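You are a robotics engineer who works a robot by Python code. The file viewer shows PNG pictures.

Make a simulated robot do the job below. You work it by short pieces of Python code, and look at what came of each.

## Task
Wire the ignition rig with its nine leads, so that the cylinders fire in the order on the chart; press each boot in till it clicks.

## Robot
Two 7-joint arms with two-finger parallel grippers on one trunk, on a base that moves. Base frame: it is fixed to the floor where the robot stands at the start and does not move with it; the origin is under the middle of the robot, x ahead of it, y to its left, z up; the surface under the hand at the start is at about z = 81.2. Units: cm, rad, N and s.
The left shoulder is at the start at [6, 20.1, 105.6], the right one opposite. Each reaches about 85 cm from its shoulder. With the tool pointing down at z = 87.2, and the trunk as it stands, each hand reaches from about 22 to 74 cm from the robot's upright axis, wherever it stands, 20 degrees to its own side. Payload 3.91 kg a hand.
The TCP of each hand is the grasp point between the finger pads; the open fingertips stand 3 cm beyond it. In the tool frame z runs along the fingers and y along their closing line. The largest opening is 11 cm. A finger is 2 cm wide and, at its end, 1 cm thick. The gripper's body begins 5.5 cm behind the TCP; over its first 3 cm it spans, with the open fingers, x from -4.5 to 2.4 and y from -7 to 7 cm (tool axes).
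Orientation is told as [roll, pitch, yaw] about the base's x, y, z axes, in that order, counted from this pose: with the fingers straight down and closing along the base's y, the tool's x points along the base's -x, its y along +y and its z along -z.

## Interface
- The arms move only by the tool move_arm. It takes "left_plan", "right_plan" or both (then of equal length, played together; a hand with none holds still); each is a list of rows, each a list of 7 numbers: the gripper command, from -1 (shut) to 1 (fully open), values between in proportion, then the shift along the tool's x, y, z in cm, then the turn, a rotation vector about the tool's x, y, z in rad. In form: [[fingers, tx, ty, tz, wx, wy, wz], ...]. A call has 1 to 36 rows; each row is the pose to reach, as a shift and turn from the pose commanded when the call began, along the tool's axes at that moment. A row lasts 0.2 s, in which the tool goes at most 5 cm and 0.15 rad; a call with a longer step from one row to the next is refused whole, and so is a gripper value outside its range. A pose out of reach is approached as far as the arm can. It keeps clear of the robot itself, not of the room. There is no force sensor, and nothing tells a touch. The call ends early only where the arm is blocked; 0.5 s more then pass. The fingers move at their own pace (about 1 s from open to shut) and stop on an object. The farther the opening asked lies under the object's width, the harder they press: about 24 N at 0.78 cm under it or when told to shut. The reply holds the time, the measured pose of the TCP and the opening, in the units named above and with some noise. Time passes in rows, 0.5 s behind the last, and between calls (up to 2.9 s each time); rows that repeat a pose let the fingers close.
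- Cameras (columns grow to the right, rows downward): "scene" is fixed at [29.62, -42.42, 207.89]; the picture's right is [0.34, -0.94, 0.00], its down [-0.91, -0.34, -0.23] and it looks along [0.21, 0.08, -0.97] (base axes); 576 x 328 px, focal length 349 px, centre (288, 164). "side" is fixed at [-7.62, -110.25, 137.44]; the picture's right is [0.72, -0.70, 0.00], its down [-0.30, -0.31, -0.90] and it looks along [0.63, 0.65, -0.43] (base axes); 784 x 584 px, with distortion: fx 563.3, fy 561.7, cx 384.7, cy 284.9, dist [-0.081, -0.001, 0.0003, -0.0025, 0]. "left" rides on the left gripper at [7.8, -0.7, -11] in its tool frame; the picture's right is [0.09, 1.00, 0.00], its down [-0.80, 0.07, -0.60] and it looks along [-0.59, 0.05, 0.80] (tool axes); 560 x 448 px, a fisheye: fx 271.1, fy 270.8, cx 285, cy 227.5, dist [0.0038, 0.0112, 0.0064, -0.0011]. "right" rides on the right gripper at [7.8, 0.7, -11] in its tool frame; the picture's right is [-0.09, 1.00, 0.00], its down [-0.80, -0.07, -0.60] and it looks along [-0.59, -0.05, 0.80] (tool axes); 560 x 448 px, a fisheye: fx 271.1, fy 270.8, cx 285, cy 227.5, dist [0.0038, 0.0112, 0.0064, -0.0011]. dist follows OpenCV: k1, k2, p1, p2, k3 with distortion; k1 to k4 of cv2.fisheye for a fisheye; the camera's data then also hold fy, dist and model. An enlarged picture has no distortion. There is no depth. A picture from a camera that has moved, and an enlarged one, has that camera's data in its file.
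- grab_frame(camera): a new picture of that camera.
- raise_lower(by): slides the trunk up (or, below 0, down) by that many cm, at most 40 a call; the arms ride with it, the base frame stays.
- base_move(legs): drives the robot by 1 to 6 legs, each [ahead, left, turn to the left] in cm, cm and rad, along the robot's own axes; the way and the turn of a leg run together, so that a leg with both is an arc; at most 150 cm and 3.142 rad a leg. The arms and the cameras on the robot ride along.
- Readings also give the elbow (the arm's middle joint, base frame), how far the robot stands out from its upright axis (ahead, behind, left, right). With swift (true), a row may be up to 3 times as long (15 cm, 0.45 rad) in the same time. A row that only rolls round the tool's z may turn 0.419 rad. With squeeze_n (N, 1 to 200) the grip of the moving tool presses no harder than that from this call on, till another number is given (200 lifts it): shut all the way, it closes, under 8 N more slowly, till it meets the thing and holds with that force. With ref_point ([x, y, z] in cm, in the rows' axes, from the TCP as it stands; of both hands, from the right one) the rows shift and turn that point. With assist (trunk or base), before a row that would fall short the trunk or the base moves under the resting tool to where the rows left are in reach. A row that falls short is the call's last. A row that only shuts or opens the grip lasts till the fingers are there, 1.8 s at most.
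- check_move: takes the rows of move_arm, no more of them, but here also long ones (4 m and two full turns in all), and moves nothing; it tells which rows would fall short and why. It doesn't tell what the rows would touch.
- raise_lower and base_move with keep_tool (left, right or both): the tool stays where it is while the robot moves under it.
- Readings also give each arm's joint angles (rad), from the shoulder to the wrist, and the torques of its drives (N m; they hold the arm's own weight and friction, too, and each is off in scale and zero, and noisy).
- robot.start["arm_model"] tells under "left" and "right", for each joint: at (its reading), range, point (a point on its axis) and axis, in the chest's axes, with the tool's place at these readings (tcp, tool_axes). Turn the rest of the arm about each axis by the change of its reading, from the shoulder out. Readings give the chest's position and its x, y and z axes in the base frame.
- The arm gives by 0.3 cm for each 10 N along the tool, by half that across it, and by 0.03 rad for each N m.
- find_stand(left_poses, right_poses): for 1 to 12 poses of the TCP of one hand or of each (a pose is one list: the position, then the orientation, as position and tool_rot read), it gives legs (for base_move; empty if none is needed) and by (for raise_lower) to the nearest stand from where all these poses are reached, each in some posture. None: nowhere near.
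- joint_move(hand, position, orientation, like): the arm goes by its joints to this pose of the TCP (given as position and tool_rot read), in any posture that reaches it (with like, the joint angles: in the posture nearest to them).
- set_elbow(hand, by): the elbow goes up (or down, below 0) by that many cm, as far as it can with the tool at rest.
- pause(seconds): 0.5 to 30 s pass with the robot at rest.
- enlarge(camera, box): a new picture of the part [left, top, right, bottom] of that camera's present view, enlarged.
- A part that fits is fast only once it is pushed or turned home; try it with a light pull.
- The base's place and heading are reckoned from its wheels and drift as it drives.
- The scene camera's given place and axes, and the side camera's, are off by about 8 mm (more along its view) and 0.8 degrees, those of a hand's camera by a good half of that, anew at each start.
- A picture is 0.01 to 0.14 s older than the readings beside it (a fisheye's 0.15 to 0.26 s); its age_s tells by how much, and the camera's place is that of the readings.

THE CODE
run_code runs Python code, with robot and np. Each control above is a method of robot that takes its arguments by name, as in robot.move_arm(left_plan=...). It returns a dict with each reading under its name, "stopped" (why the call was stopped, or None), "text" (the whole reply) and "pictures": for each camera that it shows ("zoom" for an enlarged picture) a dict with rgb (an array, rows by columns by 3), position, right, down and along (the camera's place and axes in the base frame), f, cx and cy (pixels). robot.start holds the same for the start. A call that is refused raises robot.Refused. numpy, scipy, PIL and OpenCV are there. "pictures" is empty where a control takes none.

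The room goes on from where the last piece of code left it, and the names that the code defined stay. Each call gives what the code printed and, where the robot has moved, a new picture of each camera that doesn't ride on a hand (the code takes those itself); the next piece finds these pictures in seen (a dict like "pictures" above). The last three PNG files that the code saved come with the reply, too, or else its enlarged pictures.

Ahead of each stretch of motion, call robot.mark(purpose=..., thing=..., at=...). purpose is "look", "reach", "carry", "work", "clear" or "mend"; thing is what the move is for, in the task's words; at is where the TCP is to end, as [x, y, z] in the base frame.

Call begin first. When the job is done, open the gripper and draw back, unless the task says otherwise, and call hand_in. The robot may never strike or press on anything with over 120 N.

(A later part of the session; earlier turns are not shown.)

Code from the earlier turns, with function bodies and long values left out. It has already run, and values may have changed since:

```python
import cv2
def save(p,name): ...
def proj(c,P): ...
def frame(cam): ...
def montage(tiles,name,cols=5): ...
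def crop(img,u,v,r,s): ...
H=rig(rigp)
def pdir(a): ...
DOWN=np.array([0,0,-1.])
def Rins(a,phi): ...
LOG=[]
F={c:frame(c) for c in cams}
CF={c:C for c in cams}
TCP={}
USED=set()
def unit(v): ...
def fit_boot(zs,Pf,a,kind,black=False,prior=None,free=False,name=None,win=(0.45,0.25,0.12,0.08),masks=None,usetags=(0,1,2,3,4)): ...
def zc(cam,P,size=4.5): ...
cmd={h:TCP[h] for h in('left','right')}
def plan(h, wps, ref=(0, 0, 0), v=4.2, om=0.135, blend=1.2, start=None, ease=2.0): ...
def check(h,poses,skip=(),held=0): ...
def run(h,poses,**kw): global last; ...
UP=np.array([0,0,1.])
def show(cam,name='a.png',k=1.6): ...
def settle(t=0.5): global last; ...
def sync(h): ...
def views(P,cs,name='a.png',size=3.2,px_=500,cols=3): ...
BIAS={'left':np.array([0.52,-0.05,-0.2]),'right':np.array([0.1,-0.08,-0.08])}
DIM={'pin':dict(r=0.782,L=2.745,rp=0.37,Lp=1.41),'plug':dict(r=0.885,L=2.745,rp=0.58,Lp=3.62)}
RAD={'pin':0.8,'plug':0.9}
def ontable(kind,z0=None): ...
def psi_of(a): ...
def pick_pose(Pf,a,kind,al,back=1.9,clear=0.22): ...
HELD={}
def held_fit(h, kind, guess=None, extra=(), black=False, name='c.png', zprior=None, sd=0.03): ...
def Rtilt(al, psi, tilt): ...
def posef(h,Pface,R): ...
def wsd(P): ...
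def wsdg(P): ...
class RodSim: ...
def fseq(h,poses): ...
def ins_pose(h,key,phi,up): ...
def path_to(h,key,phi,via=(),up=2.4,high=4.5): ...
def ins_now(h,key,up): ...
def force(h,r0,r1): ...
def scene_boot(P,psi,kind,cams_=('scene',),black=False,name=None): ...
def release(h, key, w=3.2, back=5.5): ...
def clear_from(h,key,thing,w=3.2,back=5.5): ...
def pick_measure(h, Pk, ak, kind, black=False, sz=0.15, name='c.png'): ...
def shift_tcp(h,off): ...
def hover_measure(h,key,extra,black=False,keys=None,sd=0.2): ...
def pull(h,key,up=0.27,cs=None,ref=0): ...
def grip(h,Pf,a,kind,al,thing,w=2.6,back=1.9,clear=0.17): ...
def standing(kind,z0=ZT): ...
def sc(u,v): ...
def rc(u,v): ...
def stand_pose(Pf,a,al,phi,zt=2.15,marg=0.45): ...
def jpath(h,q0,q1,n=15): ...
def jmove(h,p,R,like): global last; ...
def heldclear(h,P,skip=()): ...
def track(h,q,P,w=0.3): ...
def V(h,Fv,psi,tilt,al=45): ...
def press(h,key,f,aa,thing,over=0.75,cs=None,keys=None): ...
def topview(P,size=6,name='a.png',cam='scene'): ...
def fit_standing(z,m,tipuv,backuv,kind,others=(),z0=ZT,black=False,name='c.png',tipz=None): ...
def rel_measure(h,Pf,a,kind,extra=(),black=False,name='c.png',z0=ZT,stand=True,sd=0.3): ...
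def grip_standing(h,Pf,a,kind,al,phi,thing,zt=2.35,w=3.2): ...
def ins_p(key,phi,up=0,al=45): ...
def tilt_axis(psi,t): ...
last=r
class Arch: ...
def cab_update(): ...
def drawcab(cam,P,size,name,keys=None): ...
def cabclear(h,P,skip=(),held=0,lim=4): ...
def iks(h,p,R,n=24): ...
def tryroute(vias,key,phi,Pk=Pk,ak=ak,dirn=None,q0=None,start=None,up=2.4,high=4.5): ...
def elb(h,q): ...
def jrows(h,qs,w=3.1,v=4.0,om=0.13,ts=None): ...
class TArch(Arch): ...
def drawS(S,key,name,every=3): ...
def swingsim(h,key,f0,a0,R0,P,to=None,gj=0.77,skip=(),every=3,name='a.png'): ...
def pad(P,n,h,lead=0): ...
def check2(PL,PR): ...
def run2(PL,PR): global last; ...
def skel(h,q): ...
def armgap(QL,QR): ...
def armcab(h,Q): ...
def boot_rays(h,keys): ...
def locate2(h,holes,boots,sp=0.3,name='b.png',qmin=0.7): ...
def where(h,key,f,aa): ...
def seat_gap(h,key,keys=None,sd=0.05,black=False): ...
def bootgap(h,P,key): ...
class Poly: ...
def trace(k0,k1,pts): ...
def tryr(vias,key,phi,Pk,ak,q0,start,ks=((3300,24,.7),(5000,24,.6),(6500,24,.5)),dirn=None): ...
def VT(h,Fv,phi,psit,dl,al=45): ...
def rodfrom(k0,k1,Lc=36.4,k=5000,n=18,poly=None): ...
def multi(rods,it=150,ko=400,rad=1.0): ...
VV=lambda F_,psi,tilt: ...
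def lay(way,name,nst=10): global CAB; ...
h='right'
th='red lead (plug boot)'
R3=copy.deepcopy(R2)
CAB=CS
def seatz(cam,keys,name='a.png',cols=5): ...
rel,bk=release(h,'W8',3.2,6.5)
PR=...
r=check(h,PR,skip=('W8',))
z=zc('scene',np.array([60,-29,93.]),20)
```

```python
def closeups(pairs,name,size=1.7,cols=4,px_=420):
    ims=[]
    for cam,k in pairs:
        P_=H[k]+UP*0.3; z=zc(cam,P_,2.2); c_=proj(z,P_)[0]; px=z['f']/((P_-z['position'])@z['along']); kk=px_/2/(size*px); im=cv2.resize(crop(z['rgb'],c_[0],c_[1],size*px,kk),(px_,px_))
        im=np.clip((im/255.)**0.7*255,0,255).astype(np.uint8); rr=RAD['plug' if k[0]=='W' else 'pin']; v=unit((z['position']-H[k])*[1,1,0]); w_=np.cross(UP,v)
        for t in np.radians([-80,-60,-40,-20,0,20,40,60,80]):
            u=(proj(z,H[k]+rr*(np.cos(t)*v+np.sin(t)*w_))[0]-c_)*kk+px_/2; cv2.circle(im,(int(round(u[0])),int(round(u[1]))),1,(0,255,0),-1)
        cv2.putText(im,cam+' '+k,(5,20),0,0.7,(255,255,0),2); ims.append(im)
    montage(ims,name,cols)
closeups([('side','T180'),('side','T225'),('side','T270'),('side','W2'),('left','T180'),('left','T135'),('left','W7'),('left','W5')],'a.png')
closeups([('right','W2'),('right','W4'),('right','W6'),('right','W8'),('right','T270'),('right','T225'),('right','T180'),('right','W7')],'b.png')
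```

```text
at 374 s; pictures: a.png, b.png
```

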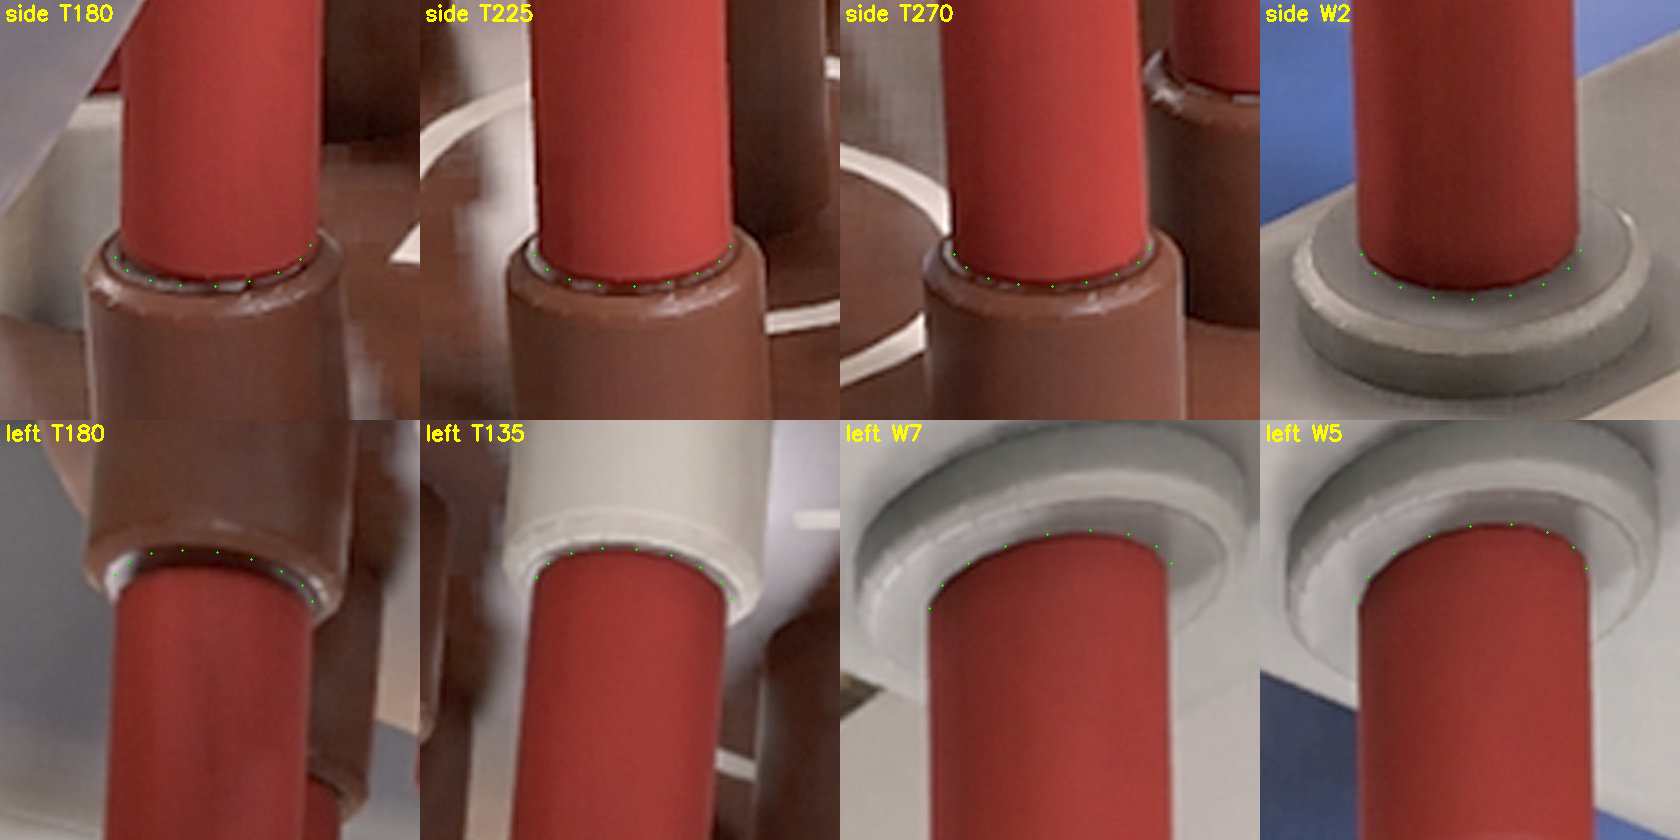

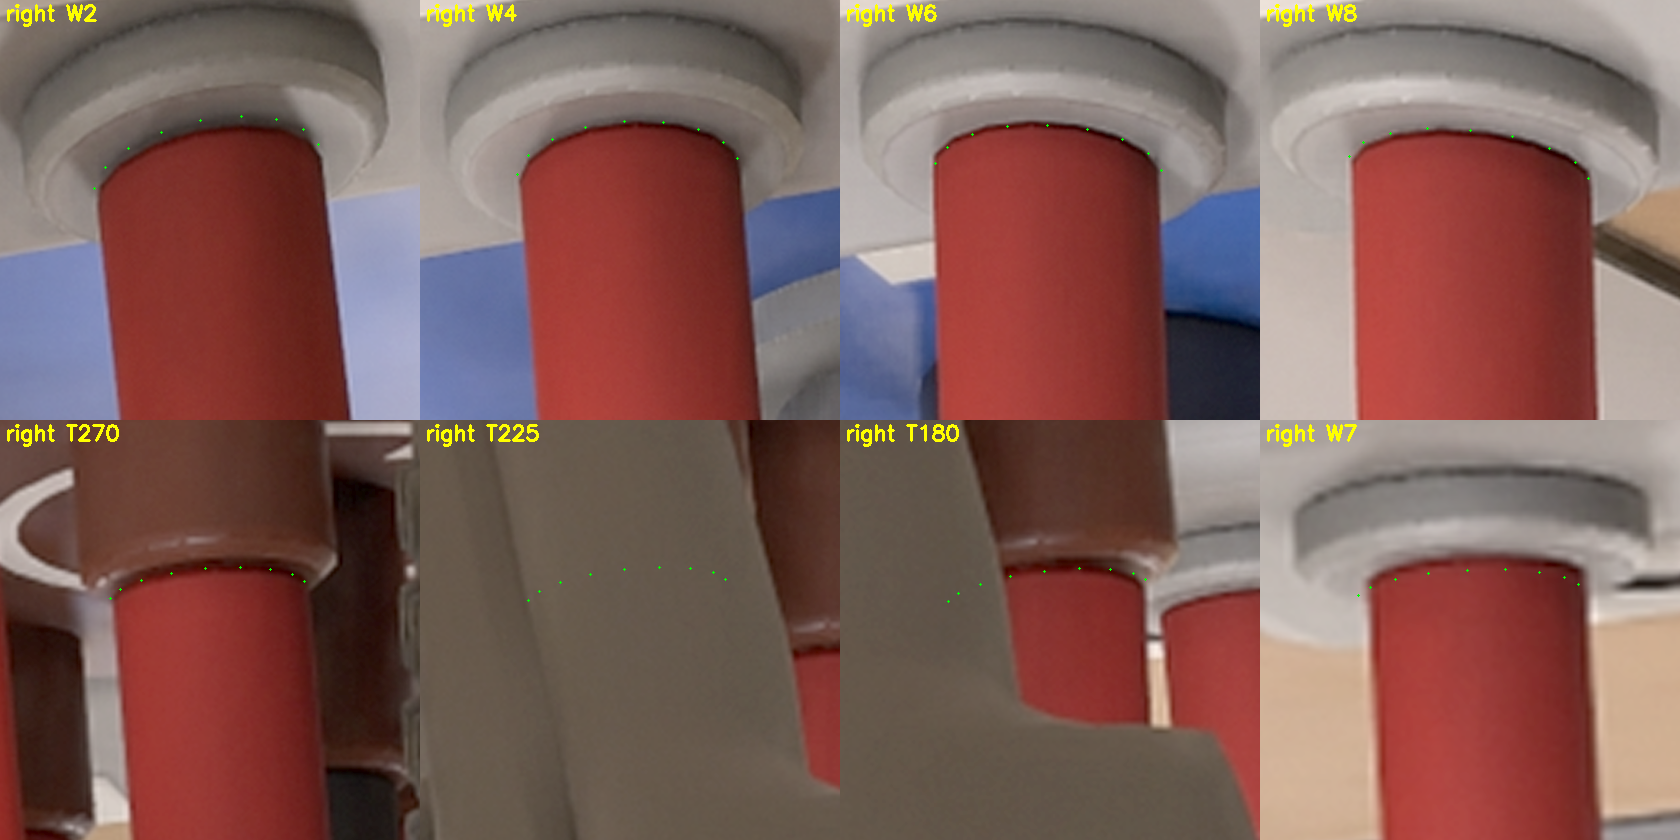

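```python
th='red lead (plug boot, cylinder 2)'; h='right'; sync(h); al=45; phi=-86; Pf=H['W2']+UP*0.08
p,R,f=stand_pose(Pf,DOWN,al,phi,zt=2.3); pa=p-R[:,2]*3
P=plan(h,[(pa-R[:,2]*3,R,3.0),(pa,R,2.9,0.6)],blend=0.9); r=check(h,P+[(p,R,2.9)]); print(cabclear(h,P+[(p,R,2.9)])); assert 'every row' in r['text']
robot.mark(purpose='mend',thing=th,at=list(map(float,p))); run(h,P); settle(); HOV=last
v=locate2(h,[],['W4','W6','W8'],name='b.png',sp=0.2); P1,a1,dm,t=fit_boot([zc(h,Pf+UP*1.2,3.5)],Pf,DOWN,'plug',prior=lambda P_,aa:np.r_[(P_-Pf)@unit(Pf-CF[h](F[h])['position'])/0.1,(aa-DOWN)/0.02],win=(0.5,0.3,0.15,0.08),usetags=(0,2,3),name='c.png'); print(P1-Pf,a1)
```

```text
rows 7 clear {('finger', 'bootW2'): (0.55, 6), ('finger', 'bank'): (1.07, 6), ('finger', 'W2'): (0.53, 6)}
every row is in reach
{('T45', 'finger'): (3.5, 6), ('T45', 'body'): (3.4, 6), ('T0', 'finger'): (1.1, 6)}
t 375.7 stopped None pos [ 49.86 -49.84  92.65] err [-0.258  0.628  0.432] [ 0.006 -0.002 -0.002] w 2.96 q [0.211, 0.492, 0.059, 2.077, 0.579, 0.785, -2.246]
right W4 W6 W8 | rms 2.2 corr [ 0.339 -0.291 -0.277  0.    -0.005 -0.004] vs cmd [0.073 0.451 0.02 ]
[ 0.048  0.097 -0.047] [ 0.004  0.01  -1.   ]
at 376 s; pictures: scene, side, b.png, c.png
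```

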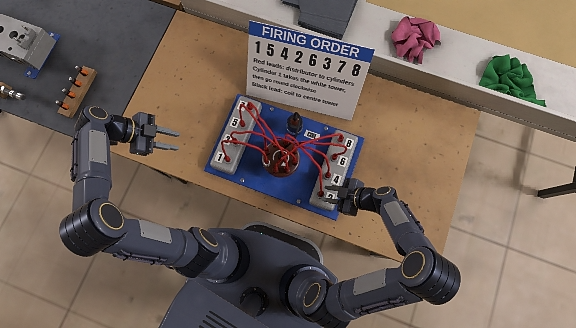

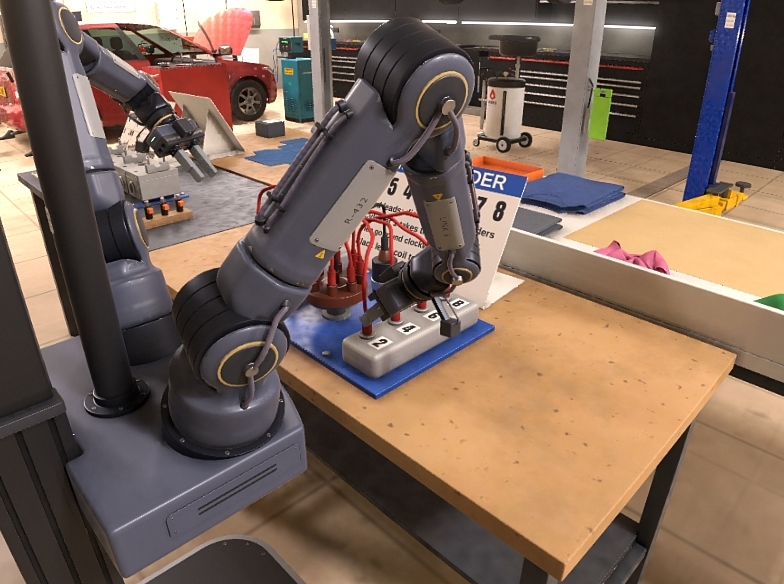

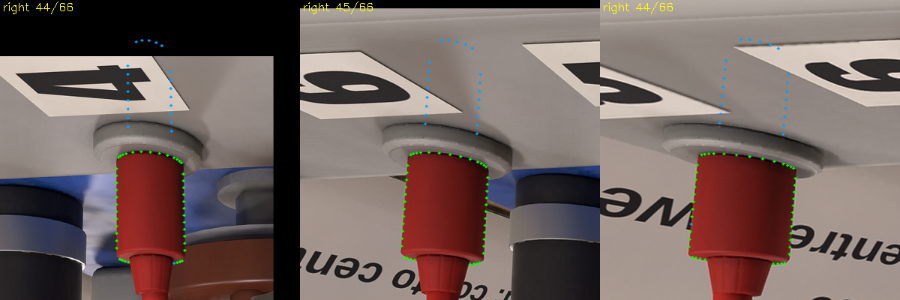

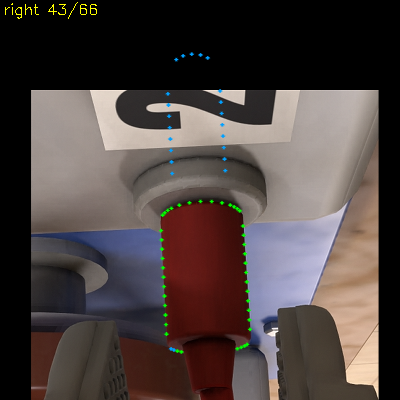

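```python
def facez(k,cam='side'):
    if cam=='side': F['side']=frame('side')
    kind='plug' if k[0]=='W' else 'pin'; z=zc(cam,H[k]+UP*0.5,2.5); r0=unit((H[k]-z['position'])*[1,1,0])
    P_,a_,dm,tl=fit_boot([z],H[k]+UP*ZG,DOWN,kind,prior=lambda P,aa:np.r_[(P-H[k])@r0/0.01,(aa-DOWN)/0.003],win=(0.35,0.2,0.1,0.06),usetags=(2,)); return round(float((P_-H[k])[2]),3),cv2.resize(tl[0],(400,400))
ZG=0.08; T=[]; dz,t=facez('W2'); T.append(t); print('before',dz)
shift_tcp(h,(Pf-P1)*[1,1,0.5]); p0=cmd[h][0]; d=R.T@(p0-p)
run(h,[(p+R@(d*[.2,.2,.55]),R,2.9),(p+R@(d*[0,0,.15]),R,2.9),(p,R,2.9),(p,R,0)]); HELD[h]=(f,pdir(al),'plug'); settle(); G0=last
dz,t=facez('W2'); T.append(t); print('gripped',dz,force(h,HOV,last))
run(h,[(p+UP*0.3,R,0)]); dz,t=facez('W2'); T.append(t); print('pull 0.3',dz,force(h,G0,last)); montage(T,'a.png',3)
```

```text
before 0.065
t 377.7 stopped None pos [ 49.55 -48.    90.22] err [-0.42   0.352  0.124] [0.001 0.009 0.006] w 1.7 q [0.182, 0.569, 0.058, 2.087, 0.625, 0.712, -2.288]
gripped 0.055 [ 2.173 -0.281  0.639]
t 378.6 stopped None pos [ 49.54 -48.    90.23] err [-0.43   0.352 -0.166] [0.001 0.006 0.007] w 1.69 q [0.183, 0.565, 0.059, 2.091, 0.625, 0.709, -2.29]
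pull 0.3 0.053 [  2.177   3.601 -11.56 ]
at 379 s; pictures: scene, side, a.png
```

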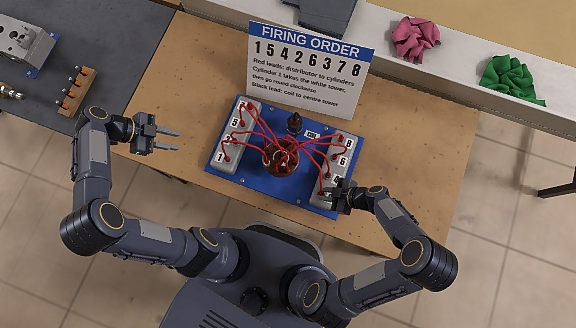

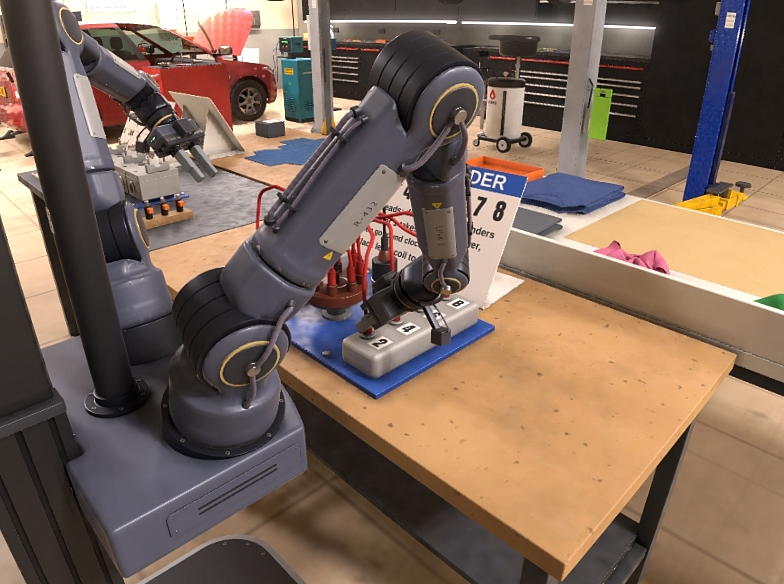

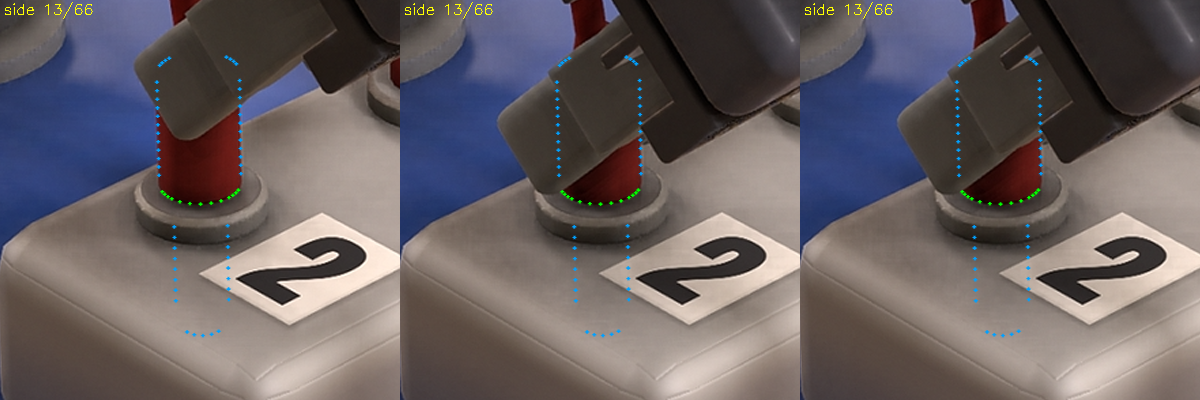

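```python
robot.mark(purpose='mend',thing=th,at=list(map(float,p+UP*0.43)))
run(h,[(p+UP*0.43,R,0)]); dz,t=facez('W2'); print('pull 0.43',dz,force(h,G0,last)); settle(); dz,t=facez('W2'); print('later',dz,force(h,G0,last)); save(t,'a.png')
```

```text
t 379.2 stopped None pos [ 49.56 -48.07  90.44] err [-0.41   0.282 -0.086] [ 0.005 -0.001  0.002] w 1.69 q [0.188, 0.559, 0.065, 2.098, 0.634, 0.702, -2.3]
pull 0.43 0.142 [  5.078   3.986 -15.877]
later 0.155 [  5.52    4.309 -15.706]
at 380 s; pictures: scene, side, a.png
```

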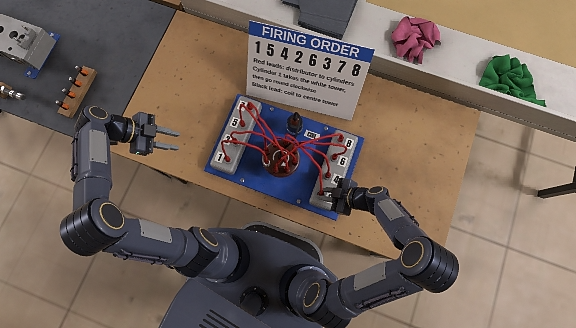

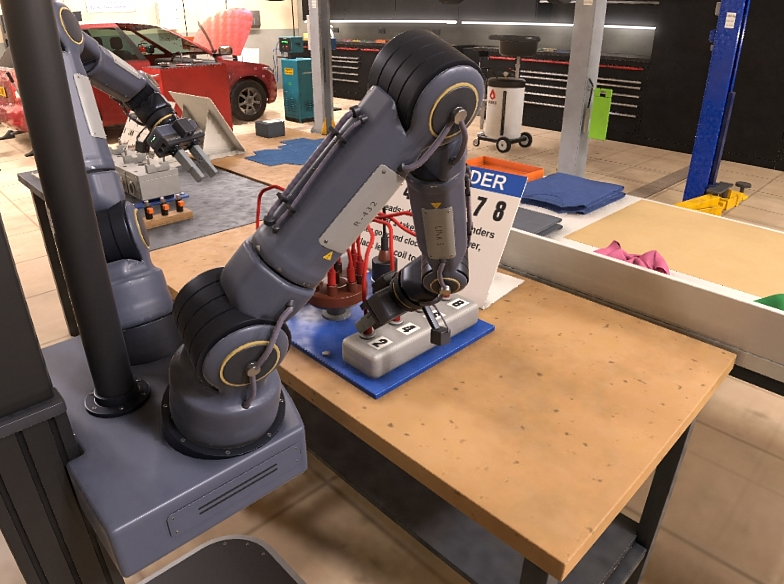

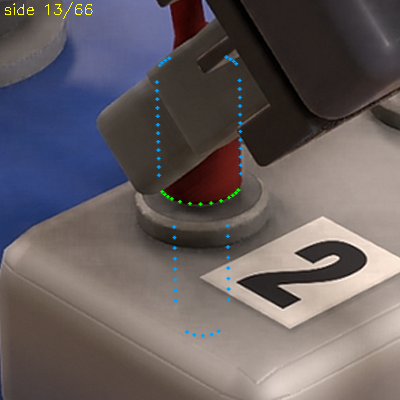

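```python
robot.mark(purpose='mend',thing=th,at=list(map(float,p+UP*0.8)))
run(h,[(p+UP*0.6,R,0),(p+UP*0.8,R,0)]); ZG=0.4; dz,t=facez('W2'); print('pull 0.8',dz,force(h,G0,last)); save(t,'a.png')
locate2(h,[],['W4','W6','W8'],name=None); print(TCP[h][0]+TCP[h][1]@f-H['W2']); views(H['W2']+UP*1.2,[h,'side'],size=2.5,name='b.png')
```

```text
t 380.4 stopped None pos [ 49.44 -48.15  90.84] err [-0.53   0.202 -0.056] [0.003 0.001 0.003] w 1.69 q [0.182, 0.548, 0.063, 2.096, 0.627, 0.714, -2.283]
pull 0.8 0.546 [  3.418   4.223 -16.515]
right W4 W6 W8 | rms 2.2 corr [ 0.487 -0.22  -0.541  0.    -0.004 -0.005] vs cmd [-0.001  0.012 -0.393]
[0.013 0.02  0.491]
at 380 s; pictures: scene, side, a.png, b.png
```

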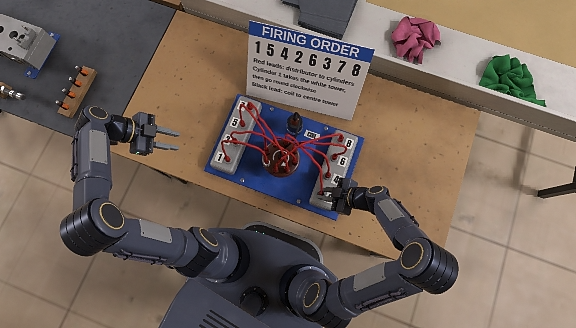

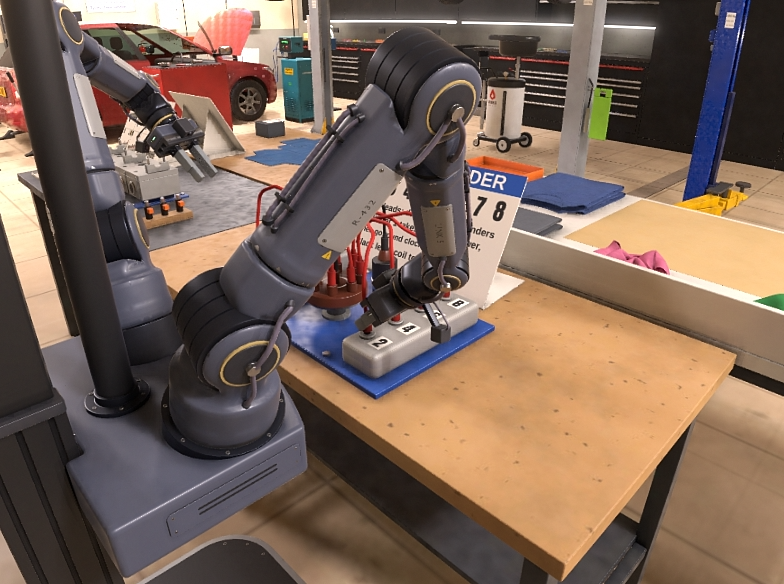

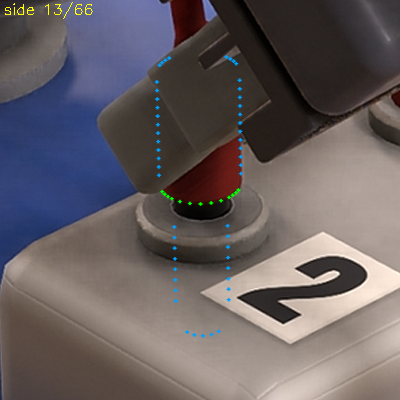

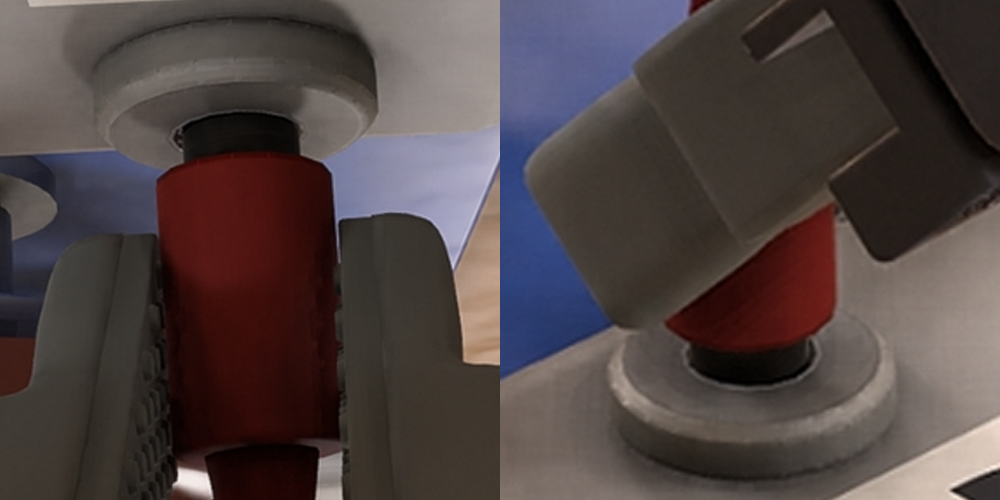

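```python
robot.mark(purpose='mend',thing=th,at=list(map(float,p+UP*4.7)))
run(h,[(p+UP*u,R,0) for u in(1.6,2.6,3.6,4.4,4.7)]); print('free, going up',force(h,G0,last)); settle(); HOV=last; print(force(h,G0,last))
v=locate2(h,['W2'],['W4','W6','W8'],name=None); f,aa=held_fit(h,'plug',extra=['side'],sd=0.25); where(h,'W2',f,aa); print('cmd face',p+UP*4.7+R@f-H['W2'])
views(H['W2']+UP*2.5,[h,'side'],size=4,name='a.png')
```

```text
t 381.9 stopped None pos [ 49.36 -48.16  94.96] err [-0.61   0.192  0.164] [0.005 0.009 0.006] w 1.69 q [0.134, 0.438, 0.054, 2.082, 0.581, 0.813, -2.161]
free, going up [-3.223 -1.839  1.261]
[-3.436 -1.846  1.065]
right W2 W4 W6 W8 | rms 2.2 corr [ 0.485 -0.451 -0.257 -0.    -0.002 -0.001] vs cmd [-0.126 -0.119 -0.03 ]
held face [ 1.118 -0.016  3.598] axis [ 0.709 -0.008  0.705] alpha 45.1 d [-0.05  -0.016  0.13 ]
face [-0.145  0.017  4.699] [ 0.004  0.001 -1.   ] tip [-0.131  0.019  1.079]
cmd face [0.007 0.128 4.724]
at 382 s; pictures: scene, side, c.png, a.png
```

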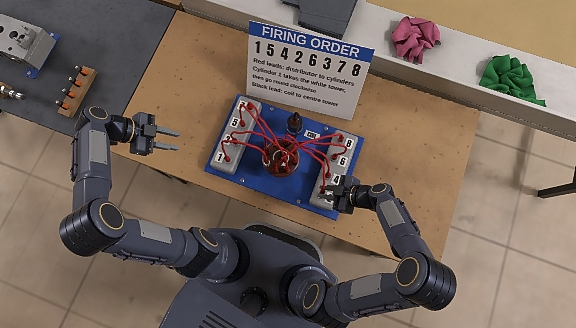

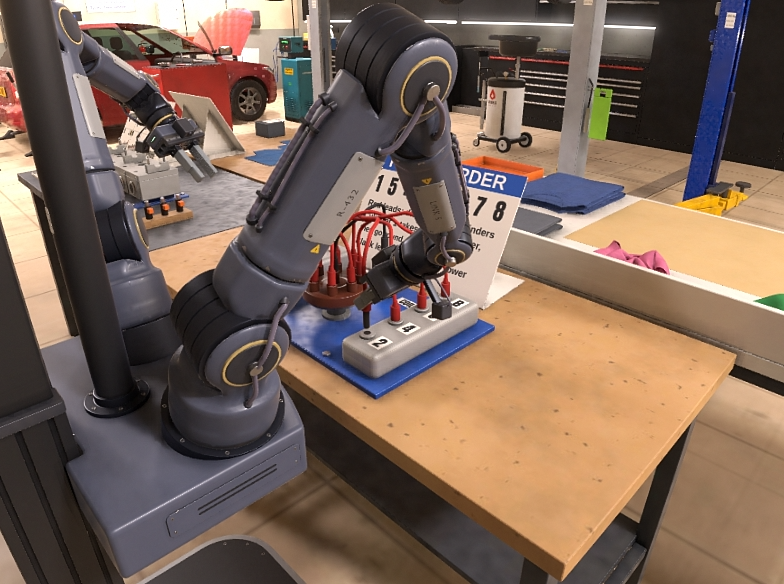

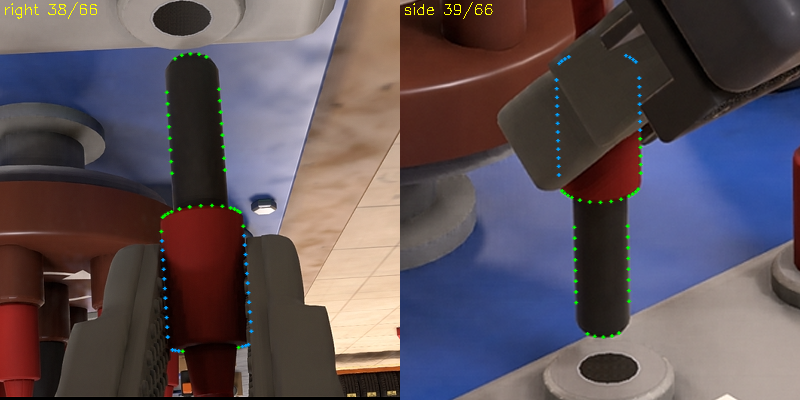

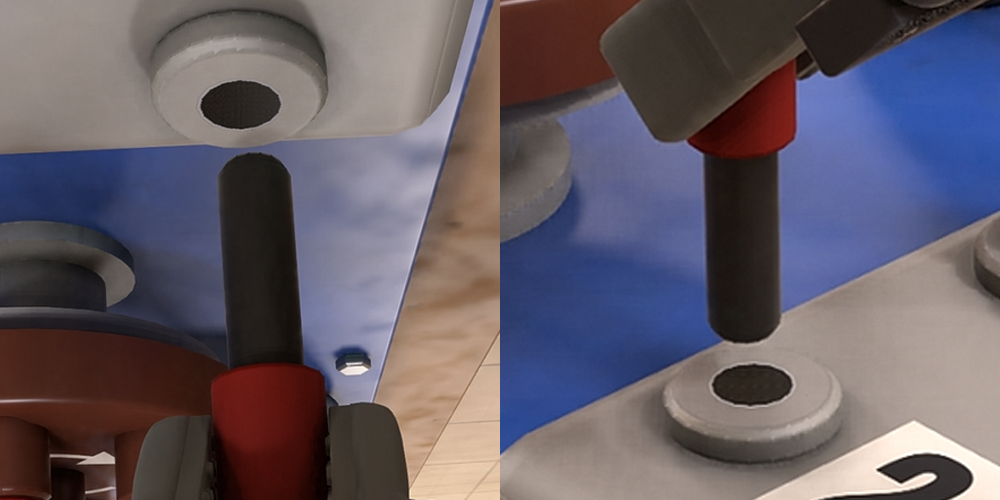

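```python
for i,r_ in enumerate(LOG[:48]):
    out=[i,r_['time']]
    for hh in('left','right'):
        if i and np.abs(np.array(r_[hh+'_joint angles'])-LOG[i-1][hh+'_joint angles']).max()>0.003 or (i and np.abs(np.array(r_[hh+'_joint torques'])-LOG[i-1][hh+'_joint torques']).max()>1.5):
            out+=[hh,r_[hh+'_position'],r_[hh+'_width']]
            if np.linalg.norm(np.array(r_[hh+'_position'])-LOG[i-1][hh+'_position'])<6: out+=['dF',np.round(force(hh,LOG[i-1],r_),0).tolist()]
    print(*out)
```

```text
0 2.0
1 4.5 left [47.36, 0.09, 87.85] 6.53
2 7.7 left [46.79, -0.73, 83.85] 2.79 dF [2.0, -11.0, 35.0] right [54.3, -53.22, 115.69] 11.02 dF [-0.0, -0.0, 1.0]
3 9.6 left [46.62, -1.25, 83.97] 2.35 dF [-2.0, 21.0, -20.0] right [54.44, -52.88, 115.73] 11.02 dF [1.0, 0.0, -1.0]
4 12.9 left [42.61, -2.48, 84.45] 1.97 dF [2.0, -13.0, -11.0]
5 18.3 left [45.13, 1.87, 84.51] 2.94 dF [-3.0, -0.0, -6.0]
6 20.4 left [45.38, 1.75, 82.95] 1.44 dF [1.0, -0.0, 1.0]
7 23.0 left [44.82, 1.55, 104.82] 1.44 right [54.45, -53.13, 115.78] 11.02 dF [0.0, 0.0, -1.0]
8 27.9 left [59.86, -28.74, 96.55] 1.44 right [54.4, -53.2, 115.77] 11.02 dF [-0.0, -0.0, 1.0]
9 48.9 left [59.43, -28.77, 94.09] 1.44 dF [-2.0, -2.0, 7.0]
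10 50.2 left [59.51, -28.76, 93.61] 1.44 dF [-2.0, 1.0, 3.0]
11 51.3 left [59.61, -28.85, 93.75] 1.44 dF [7.0, -2.0, -18.0] right [54.43, -53.23, 115.79] 11.02 dF [0.0, -0.0, 0.0]
12 53.1 left [55.35, -27.79, 97.82] 3.24 dF [-6.0, 4.0, 9.0] right [54.46, -53.24, 115.73] 11.02 dF [-1.0, 1.0, 2.0]
13 57.5 left [57.72, 18.82, 85.01] 3.24 right [54.41, -53.1, 115.76] 11.02 dF [0.0, -0.0, -1.0]
14 59.9 left [56.71, 18.79, 82.87] 1.43 dF [-0.0, 3.0, 1.0]
15 65.1 left [57.9, -25.28, 96.21] 1.43
16 67.5 left [58.36, -25.13, 93.85] 1.43 dF [-1.0, 1.0, 15.0]
17 68.1 left [58.27, -25.13, 93.87] 1.43 dF [6.0, -3.0, -22.0] right [54.42, -53.11, 115.77] 11.02 dF [1.0, -0.0, -0.0]
18 70.7 left [54.14, -23.87, 98.18] 3.26
19 75.1 left [47.61, 23.65, 85.14] 3.04
20 77.3 left [47.2, 22.97, 82.8] 1.44 dF [1.0, -1.0, 4.0]
21 83.0 left [54.47, -23.75, 95.99] 1.44
22 85.5 left [54.68, -23.21, 93.8] 1.44 dF [-1.0, -0.0, 18.0]
23 86.4 left [54.69, -23.34, 94.06] 1.44 dF [1.0, -4.0, -22.0] right [54.51, -53.26, 115.73] 11.02 dF [-0.0, 0.0, 1.0]
24 88.3 left [49.81, -21.24, 99.02] 3.26 right [54.48, -53.23, 115.7] 11.02 dF [-0.0, 0.0, -0.0]
25 92.7 left [59.99, 5.15, 95.09] 3.26 right [54.4, -53.1, 115.8] 11.02 dF [-0.0, -0.0, 1.0]
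26 95.1 left [65.6, -2.6, 86.9] 3.26
27 96.4 left [65.31, -3.31, 86.37] 1.66 dF [-0.0, 0.0, 1.0]
28 98.3 left [63.45, -10.59, 94.65] 1.65
29 100.1 left [63.55, -10.13, 92.92] 1.65 dF [0.0, -0.0, 1.0]
30 101.6 left [63.55, -10.07, 90.13] 1.66 dF [-2.0, -1.0, 14.0] right [54.29, -53.15, 115.84] 11.02 dF [-1.0, 0.0, 1.0]
31 102.2 left [63.56, -10.09, 90.14] 1.66 dF [2.0, -1.0, -19.0] right [54.4, -53.18, 115.74] 11.02 dF [2.0, -0.0, -2.0]
32 103.8 left [63.03, -4.43, 96.15] 3.21
33 108.5 left [84.1, 29.91, 96.85] 3.21 right [54.38, -53.01, 115.7] 11.02 dF [0.0, -0.0, -0.0]
34 110.1 left [86.17, 29.88, 85.42] 3.21 right [54.36, -53.0, 115.71] 11.02 dF [-0.0, -0.0, 1.0]
35 112.2 left [85.53, 30.42, 82.97] 1.42 dF [-0.0, -1.0, 1.0]
36 120.3 left [50.4, -25.17, 96.73] 1.41 right [54.37, -53.25, 115.82] 11.02 dF [0.0, -0.0, -0.0]
37 122.7 left [50.65, -25.57, 93.9] 1.41 dF [-3.0, 2.0, 17.0] right [54.27, -53.25, 115.66] 11.02 dF [-0.0, -0.0, -0.0]
38 123.4 left [50.7, -25.48, 94.02] 1.41 dF [1.0, -3.0, -21.0]
39 125.4 left [46.73, -25.58, 98.26] 3.23 dF [-5.0, 2.0, 9.0]
40 129.0 left [59.39, 1.24, 88.85] 3.23 right [54.36, -53.24, 115.85] 11.02 dF [-0.0, -0.0, 1.0]
41 131.1 left [59.59, 1.04, 86.66] 1.63 dF [1.0, -0.0, -2.0]
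42 133.2 left [49.09, -10.07, 95.12] 1.63
43 136.2 left [49.12, -10.0, 90.32] 1.64 dF [-0.0, -0.0, 22.0] right [54.43, -53.0, 115.96] 11.02 dF [-1.0, -0.0, 1.0]
44 137.0 left [49.17, -10.1, 90.35] 1.65 dF [2.0, 2.0, -30.0] right [54.46, -53.13, 115.69] 11.02 dF [1.0, -0.0, -1.0]
45 139.9 left [45.05, -0.08, 111.2] 3.21
46 144.6 left [44.89, -0.07, 111.15] 3.21 dF [2.0, 1.0, -3.0]
47 147.8 left [44.88, -0.05, 111.15] 3.21 dF [0.0, 0.0, -0.0] right [49.3, -63.19, 85.4] 3.19
at 382 s; pictures: none, as the robot has not moved
```

```python
HELD[h]=(f,aa,'plug'); sync(h); p0,R=ins_now(h,'W2',0); Lp=DIM['plug']['Lp']
robot.mark(purpose='mend',thing=th,at=list(map(float,p0)))
run(h,[(p0+UP*u,R,0) for u in(Lp+0.5,Lp+0.2,Lp-0.1,Lp-0.5,2.3,1.6,1.1)]); G1=last; TT=[]; ZG=1.1; dz,t=facez('W2'); TT.append(t); print('## cmd 1.1 face',dz,force(h,HOV,last))
for u in(0.6,0.3,0.0,-0.25,-0.5,-0.8):
    run(h,[(p0+UP*u,R,0)]); ZG=max(0,min(dz,max(u+0.2,dz-0.25))); dz,t=facez('W2'); TT.append(t); print('## cmd',u,'face',dz,force(h,HOV,last))
montage([cv2.resize(t,(300,300)) for t in TT],'a.png',4)
```

```text
t 384.0 stopped None pos [ 49.66 -48.    91.65] err [-0.341  0.486  0.482] [0.006 0.001 0.002] w 1.69 q [0.178, 0.532, 0.068, 2.084, 0.606, 0.744, -2.246]
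## cmd 1.1 face 1.455 [-0.056 -1.37   8.146]
t 384.7 stopped None pos [ 49.65 -48.06  91.36] err [-0.351  0.426  0.692] [ 0.008  0.002 -0.   ] w 1.69 q [0.187, 0.545, 0.072, 2.082, 0.611, 0.738, -2.258]
## cmd 0.6 face 1.087 [-0.606 -1.603 13.135]
t 385.3 stopped None pos [ 49.62 -48.1   91.02] err [-0.381  0.386  0.652] [ 0.01   0.001 -0.   ] w 1.65 q [0.194, 0.553, 0.073, 2.082, 0.614, 0.731, -2.269]
## cmd 0.3 face 0.749 [-0.822 -1.298 12.678]
t 385.9 stopped None pos [ 49.68 -47.93  90.73] err [-0.321  0.556  0.662] [0.009 0.002 0.001] w 1.65 q [0.199, 0.565, 0.075, 2.082, 0.616, 0.723, -2.278]
## cmd 0.0 face 0.362 [-0.755 -0.79  12.118]
t 386.4 stopped None pos [ 49.65 -48.07  90.34] err [-0.351  0.416  0.522] [ 0.007  0.001 -0.   ] w 1.65 q [0.201, 0.571, 0.077, 2.082, 0.618, 0.717, -2.283]
## cmd -0.25 face 0.158 [-0.443 -1.111 12.12 ]
t 386.9 stopped None pos [ 49.54 -48.08  90.17] err [-0.461  0.406  0.602] [0.009 0.    0.001] w 1.65 q [0.204, 0.578, 0.077, 2.082, 0.62, 0.712, -2.288]
## cmd -0.5 face -0.02 [-0.766 -1.776 16.063]
t 387.2 stopped None pos [ 49.54 -48.09  90.16] err [-0.461  0.396  0.892] [ 0.011 -0.     0.   ] w 1.65 q [0.208, 0.578, 0.079, 2.08, 0.62, 0.712, -2.292]
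## cmd -0.8 face -0.021 [-2.083 -4.902 26.771]
at 387 s; pictures: scene, side, a.png
```

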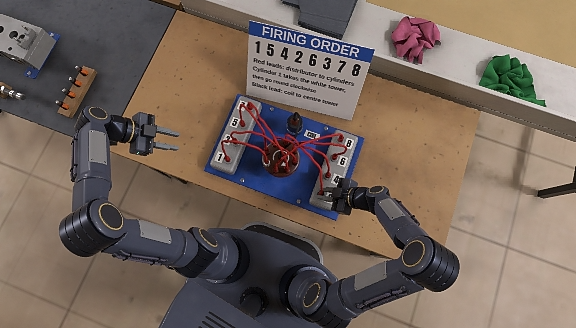

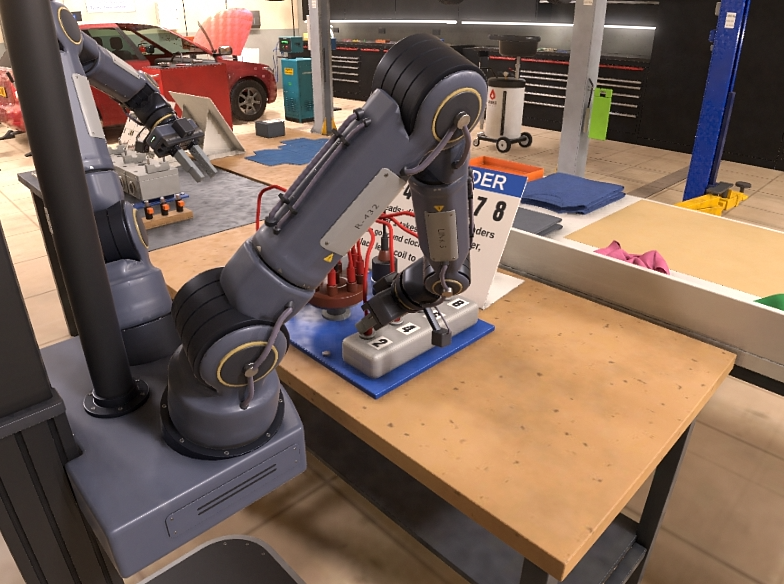

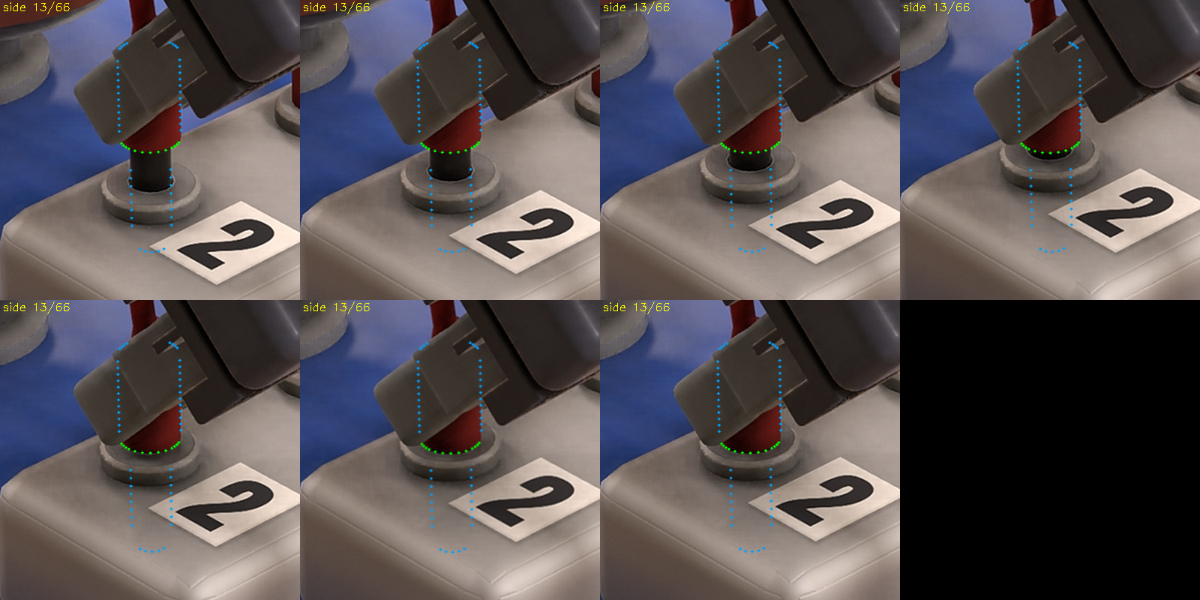

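```python
robot.mark(purpose='work',thing=th,at=list(map(float,p0))); ZG=0
run(h,[(p0+UP*u,R,0) for u in(-0.1,0.25)]); dz,t=facez('W2'); print('## cmd 0.25 face',dz,force(h,HOV,last))
run(h,[(p0+UP*0.47,R,0)]); ZG=0.05; dz,t=facez('W2'); print('## cmd 0.47 face',dz,force(h,HOV,last)); save(t,'a.png')
```

```text
t 388.0 stopped None pos [ 49.58 -47.91  90.37] err [-0.421  0.576  0.052] [-0.004 -0.    -0.002] w 1.65 q [0.192, 0.567, 0.075, 2.089, 0.611, 0.702, -2.271]
## cmd 0.25 face 0.02 [  4.176   2.582 -17.345]
t 388.5 stopped None pos [ 49.67 -47.98  90.65] err [-0.331  0.506  0.112] [-0.005 -0.002 -0.001] w 1.65 q [0.188, 0.557, 0.075, 2.089, 0.606, 0.71, -2.26]
## cmd 0.47 face 0.429 [  3.356   2.622 -18.114]
at 389 s; pictures: scene, side, a.png
```

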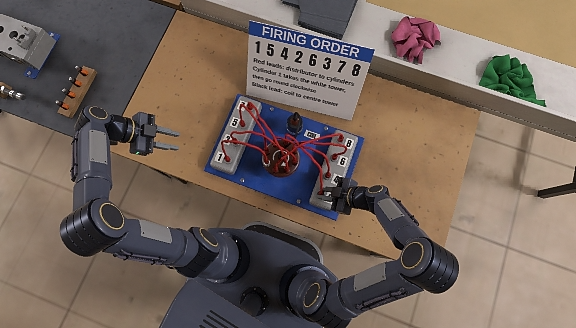

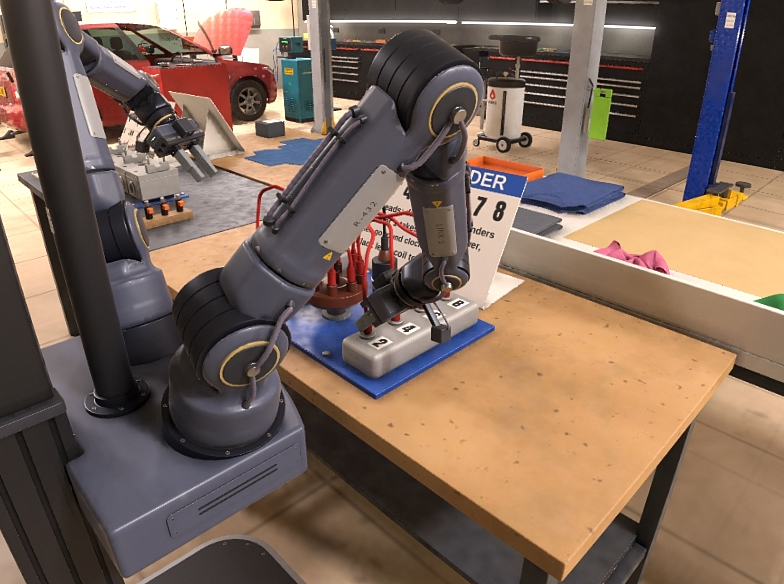

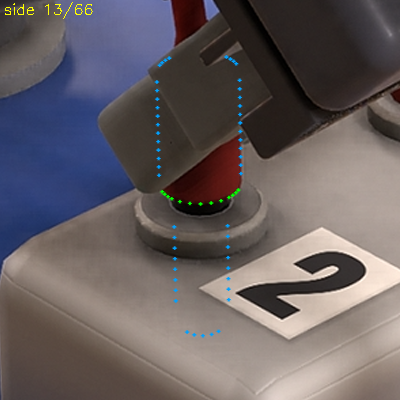

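```python
robot.mark(purpose='mend',thing=th,at=list(map(float,p0+UP*4.3)))
run(h,[(p0+UP*u,R,0) for u in(1.4,2.6,3.7,4.3)]); settle(); print('free',force(h,HOV,last)); HOV=last
v=locate2(h,['W2'],['W4','W6','W8'],name=None); f,aa=held_fit(h,'plug',extra=['side'],sd=0.25); where(h,'W2',f,aa)
HELD[h]=(f,aa,'plug'); sync(h); p0,R=ins_now(h,'W2',0)
robot.mark(purpose='work',thing=th,at=list(map(float,p0)))
run(h,[(p0+UP*u,R,0) for u in(Lp+0.3,Lp-0.1,Lp-0.5,2.3,1.4,0.6,-0.1,-0.7,-1.1,-1.1)]); ZG=0; dz,t=facez('W2'); print('## cmd -1.1 face',dz,force(h,HOV,last))
TT=[t]
for u in(-0.1,0.05,0.12,0.19,0.26,0.33,0.4):
    run(h,[(p0+UP*u,R,0)]); ZG=0.03; dz,t=facez('W2'); TT.append(t); Fz=force(h,HOV,last); print('## cmd',u,'face',dz,Fz)
    if dz>0.03 or Fz[2]<-25: break
montage([cv2.resize(t,(300,300)) for t in TT],'a.png',4)
```

```text
t 389.8 stopped None pos [ 49.79 -47.98  94.77] err [-0.211  0.506  0.402] [0.003 0.001 0.001] w 1.65 q [0.148, 0.454, 0.072, 2.073, 0.571, 0.805, -2.155]
free [ 0.208  1.335 -1.371]
right W2 W4 W6 W8 | rms 2.4 corr [ 0.405 -0.409 -0.211  0.    -0.003  0.002] vs cmd [0.111 0.029 0.036]
held face [ 1.113 -0.006  3.615] axis [0.712 0.001 0.702] alpha 45.4 d [-0.005  0.009  0.017]
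face [0.108 0.051 4.33 ] [-0.006 -0.003 -1.   ] tip [0.086 0.039 0.71 ]
t 392.4 stopped None pos [ 49.59 -48.07  90.19] err [-0.393  0.448  1.221] [ 0.01  -0.001 -0.   ] w 1.65 q [0.209, 0.579, 0.075, 2.087, 0.639, 0.707, -2.321]
## cmd -1.1 face -0.034 [ 0.889 -5.737 38.92 ]
t 393.0 stopped None pos [ 49.62 -48.04  90.2 ] err [-0.363  0.478  0.231] [0.004 0.003 0.002] w 1.65 q [0.201, 0.574, 0.073, 2.087, 0.63, 0.707, -2.304]
## cmd -0.1 face -0.025 [ 1.186 -3.382  8.051]
t 393.3 stopped None pos [ 49.62 -48.03  90.2 ] err [-0.363  0.488  0.081] [ 0.005  0.002 -0.001] w 1.65 q [0.201, 0.572, 0.073, 2.089, 0.63, 0.705, -2.306]
## cmd 0.05 face -0.024 [ 4.605  2.398 -3.2  ]
t 393.6 stopped None pos [ 49.62 -48.03  90.21] err [-0.363  0.488  0.021] [ 0.001  0.001 -0.002] w 1.65 q [0.201, 0.571, 0.073, 2.091, 0.63, 0.703, -2.304]
## cmd 0.12 face -0.023 [ 5.616  3.135 -7.688]
t 393.9 stopped None pos [ 49.61 -48.02  90.21] err [-0.373  0.498 -0.049] [-0.  0. -0.] w 1.65 q [0.199, 0.571, 0.073, 2.093, 0.63, 0.702, -2.304]
## cmd 0.19 face -0.019 [  6.138   4.688 -11.856]
t 394.2 stopped None pos [ 49.49 -48.    90.27] err [-0.493  0.518 -0.059] [-0.    -0.001 -0.005] w 1.65 q [0.199, 0.567, 0.073, 2.094, 0.63, 0.698, -2.302]
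## cmd 0.26 face -0.014 [  7.855   7.44  -15.327]
t 394.6 stopped None pos [ 49.61 -48.04  90.47] err [-0.373  0.478  0.071] [ 0.002 -0.001  0.   ] w 1.65 q [0.201, 0.564, 0.075, 2.098, 0.63, 0.7, -2.304]
## cmd 0.33 face 0.108 [  8.625   7.223 -15.324]
at 395 s; pictures: scene, side, c.png, a.png
```

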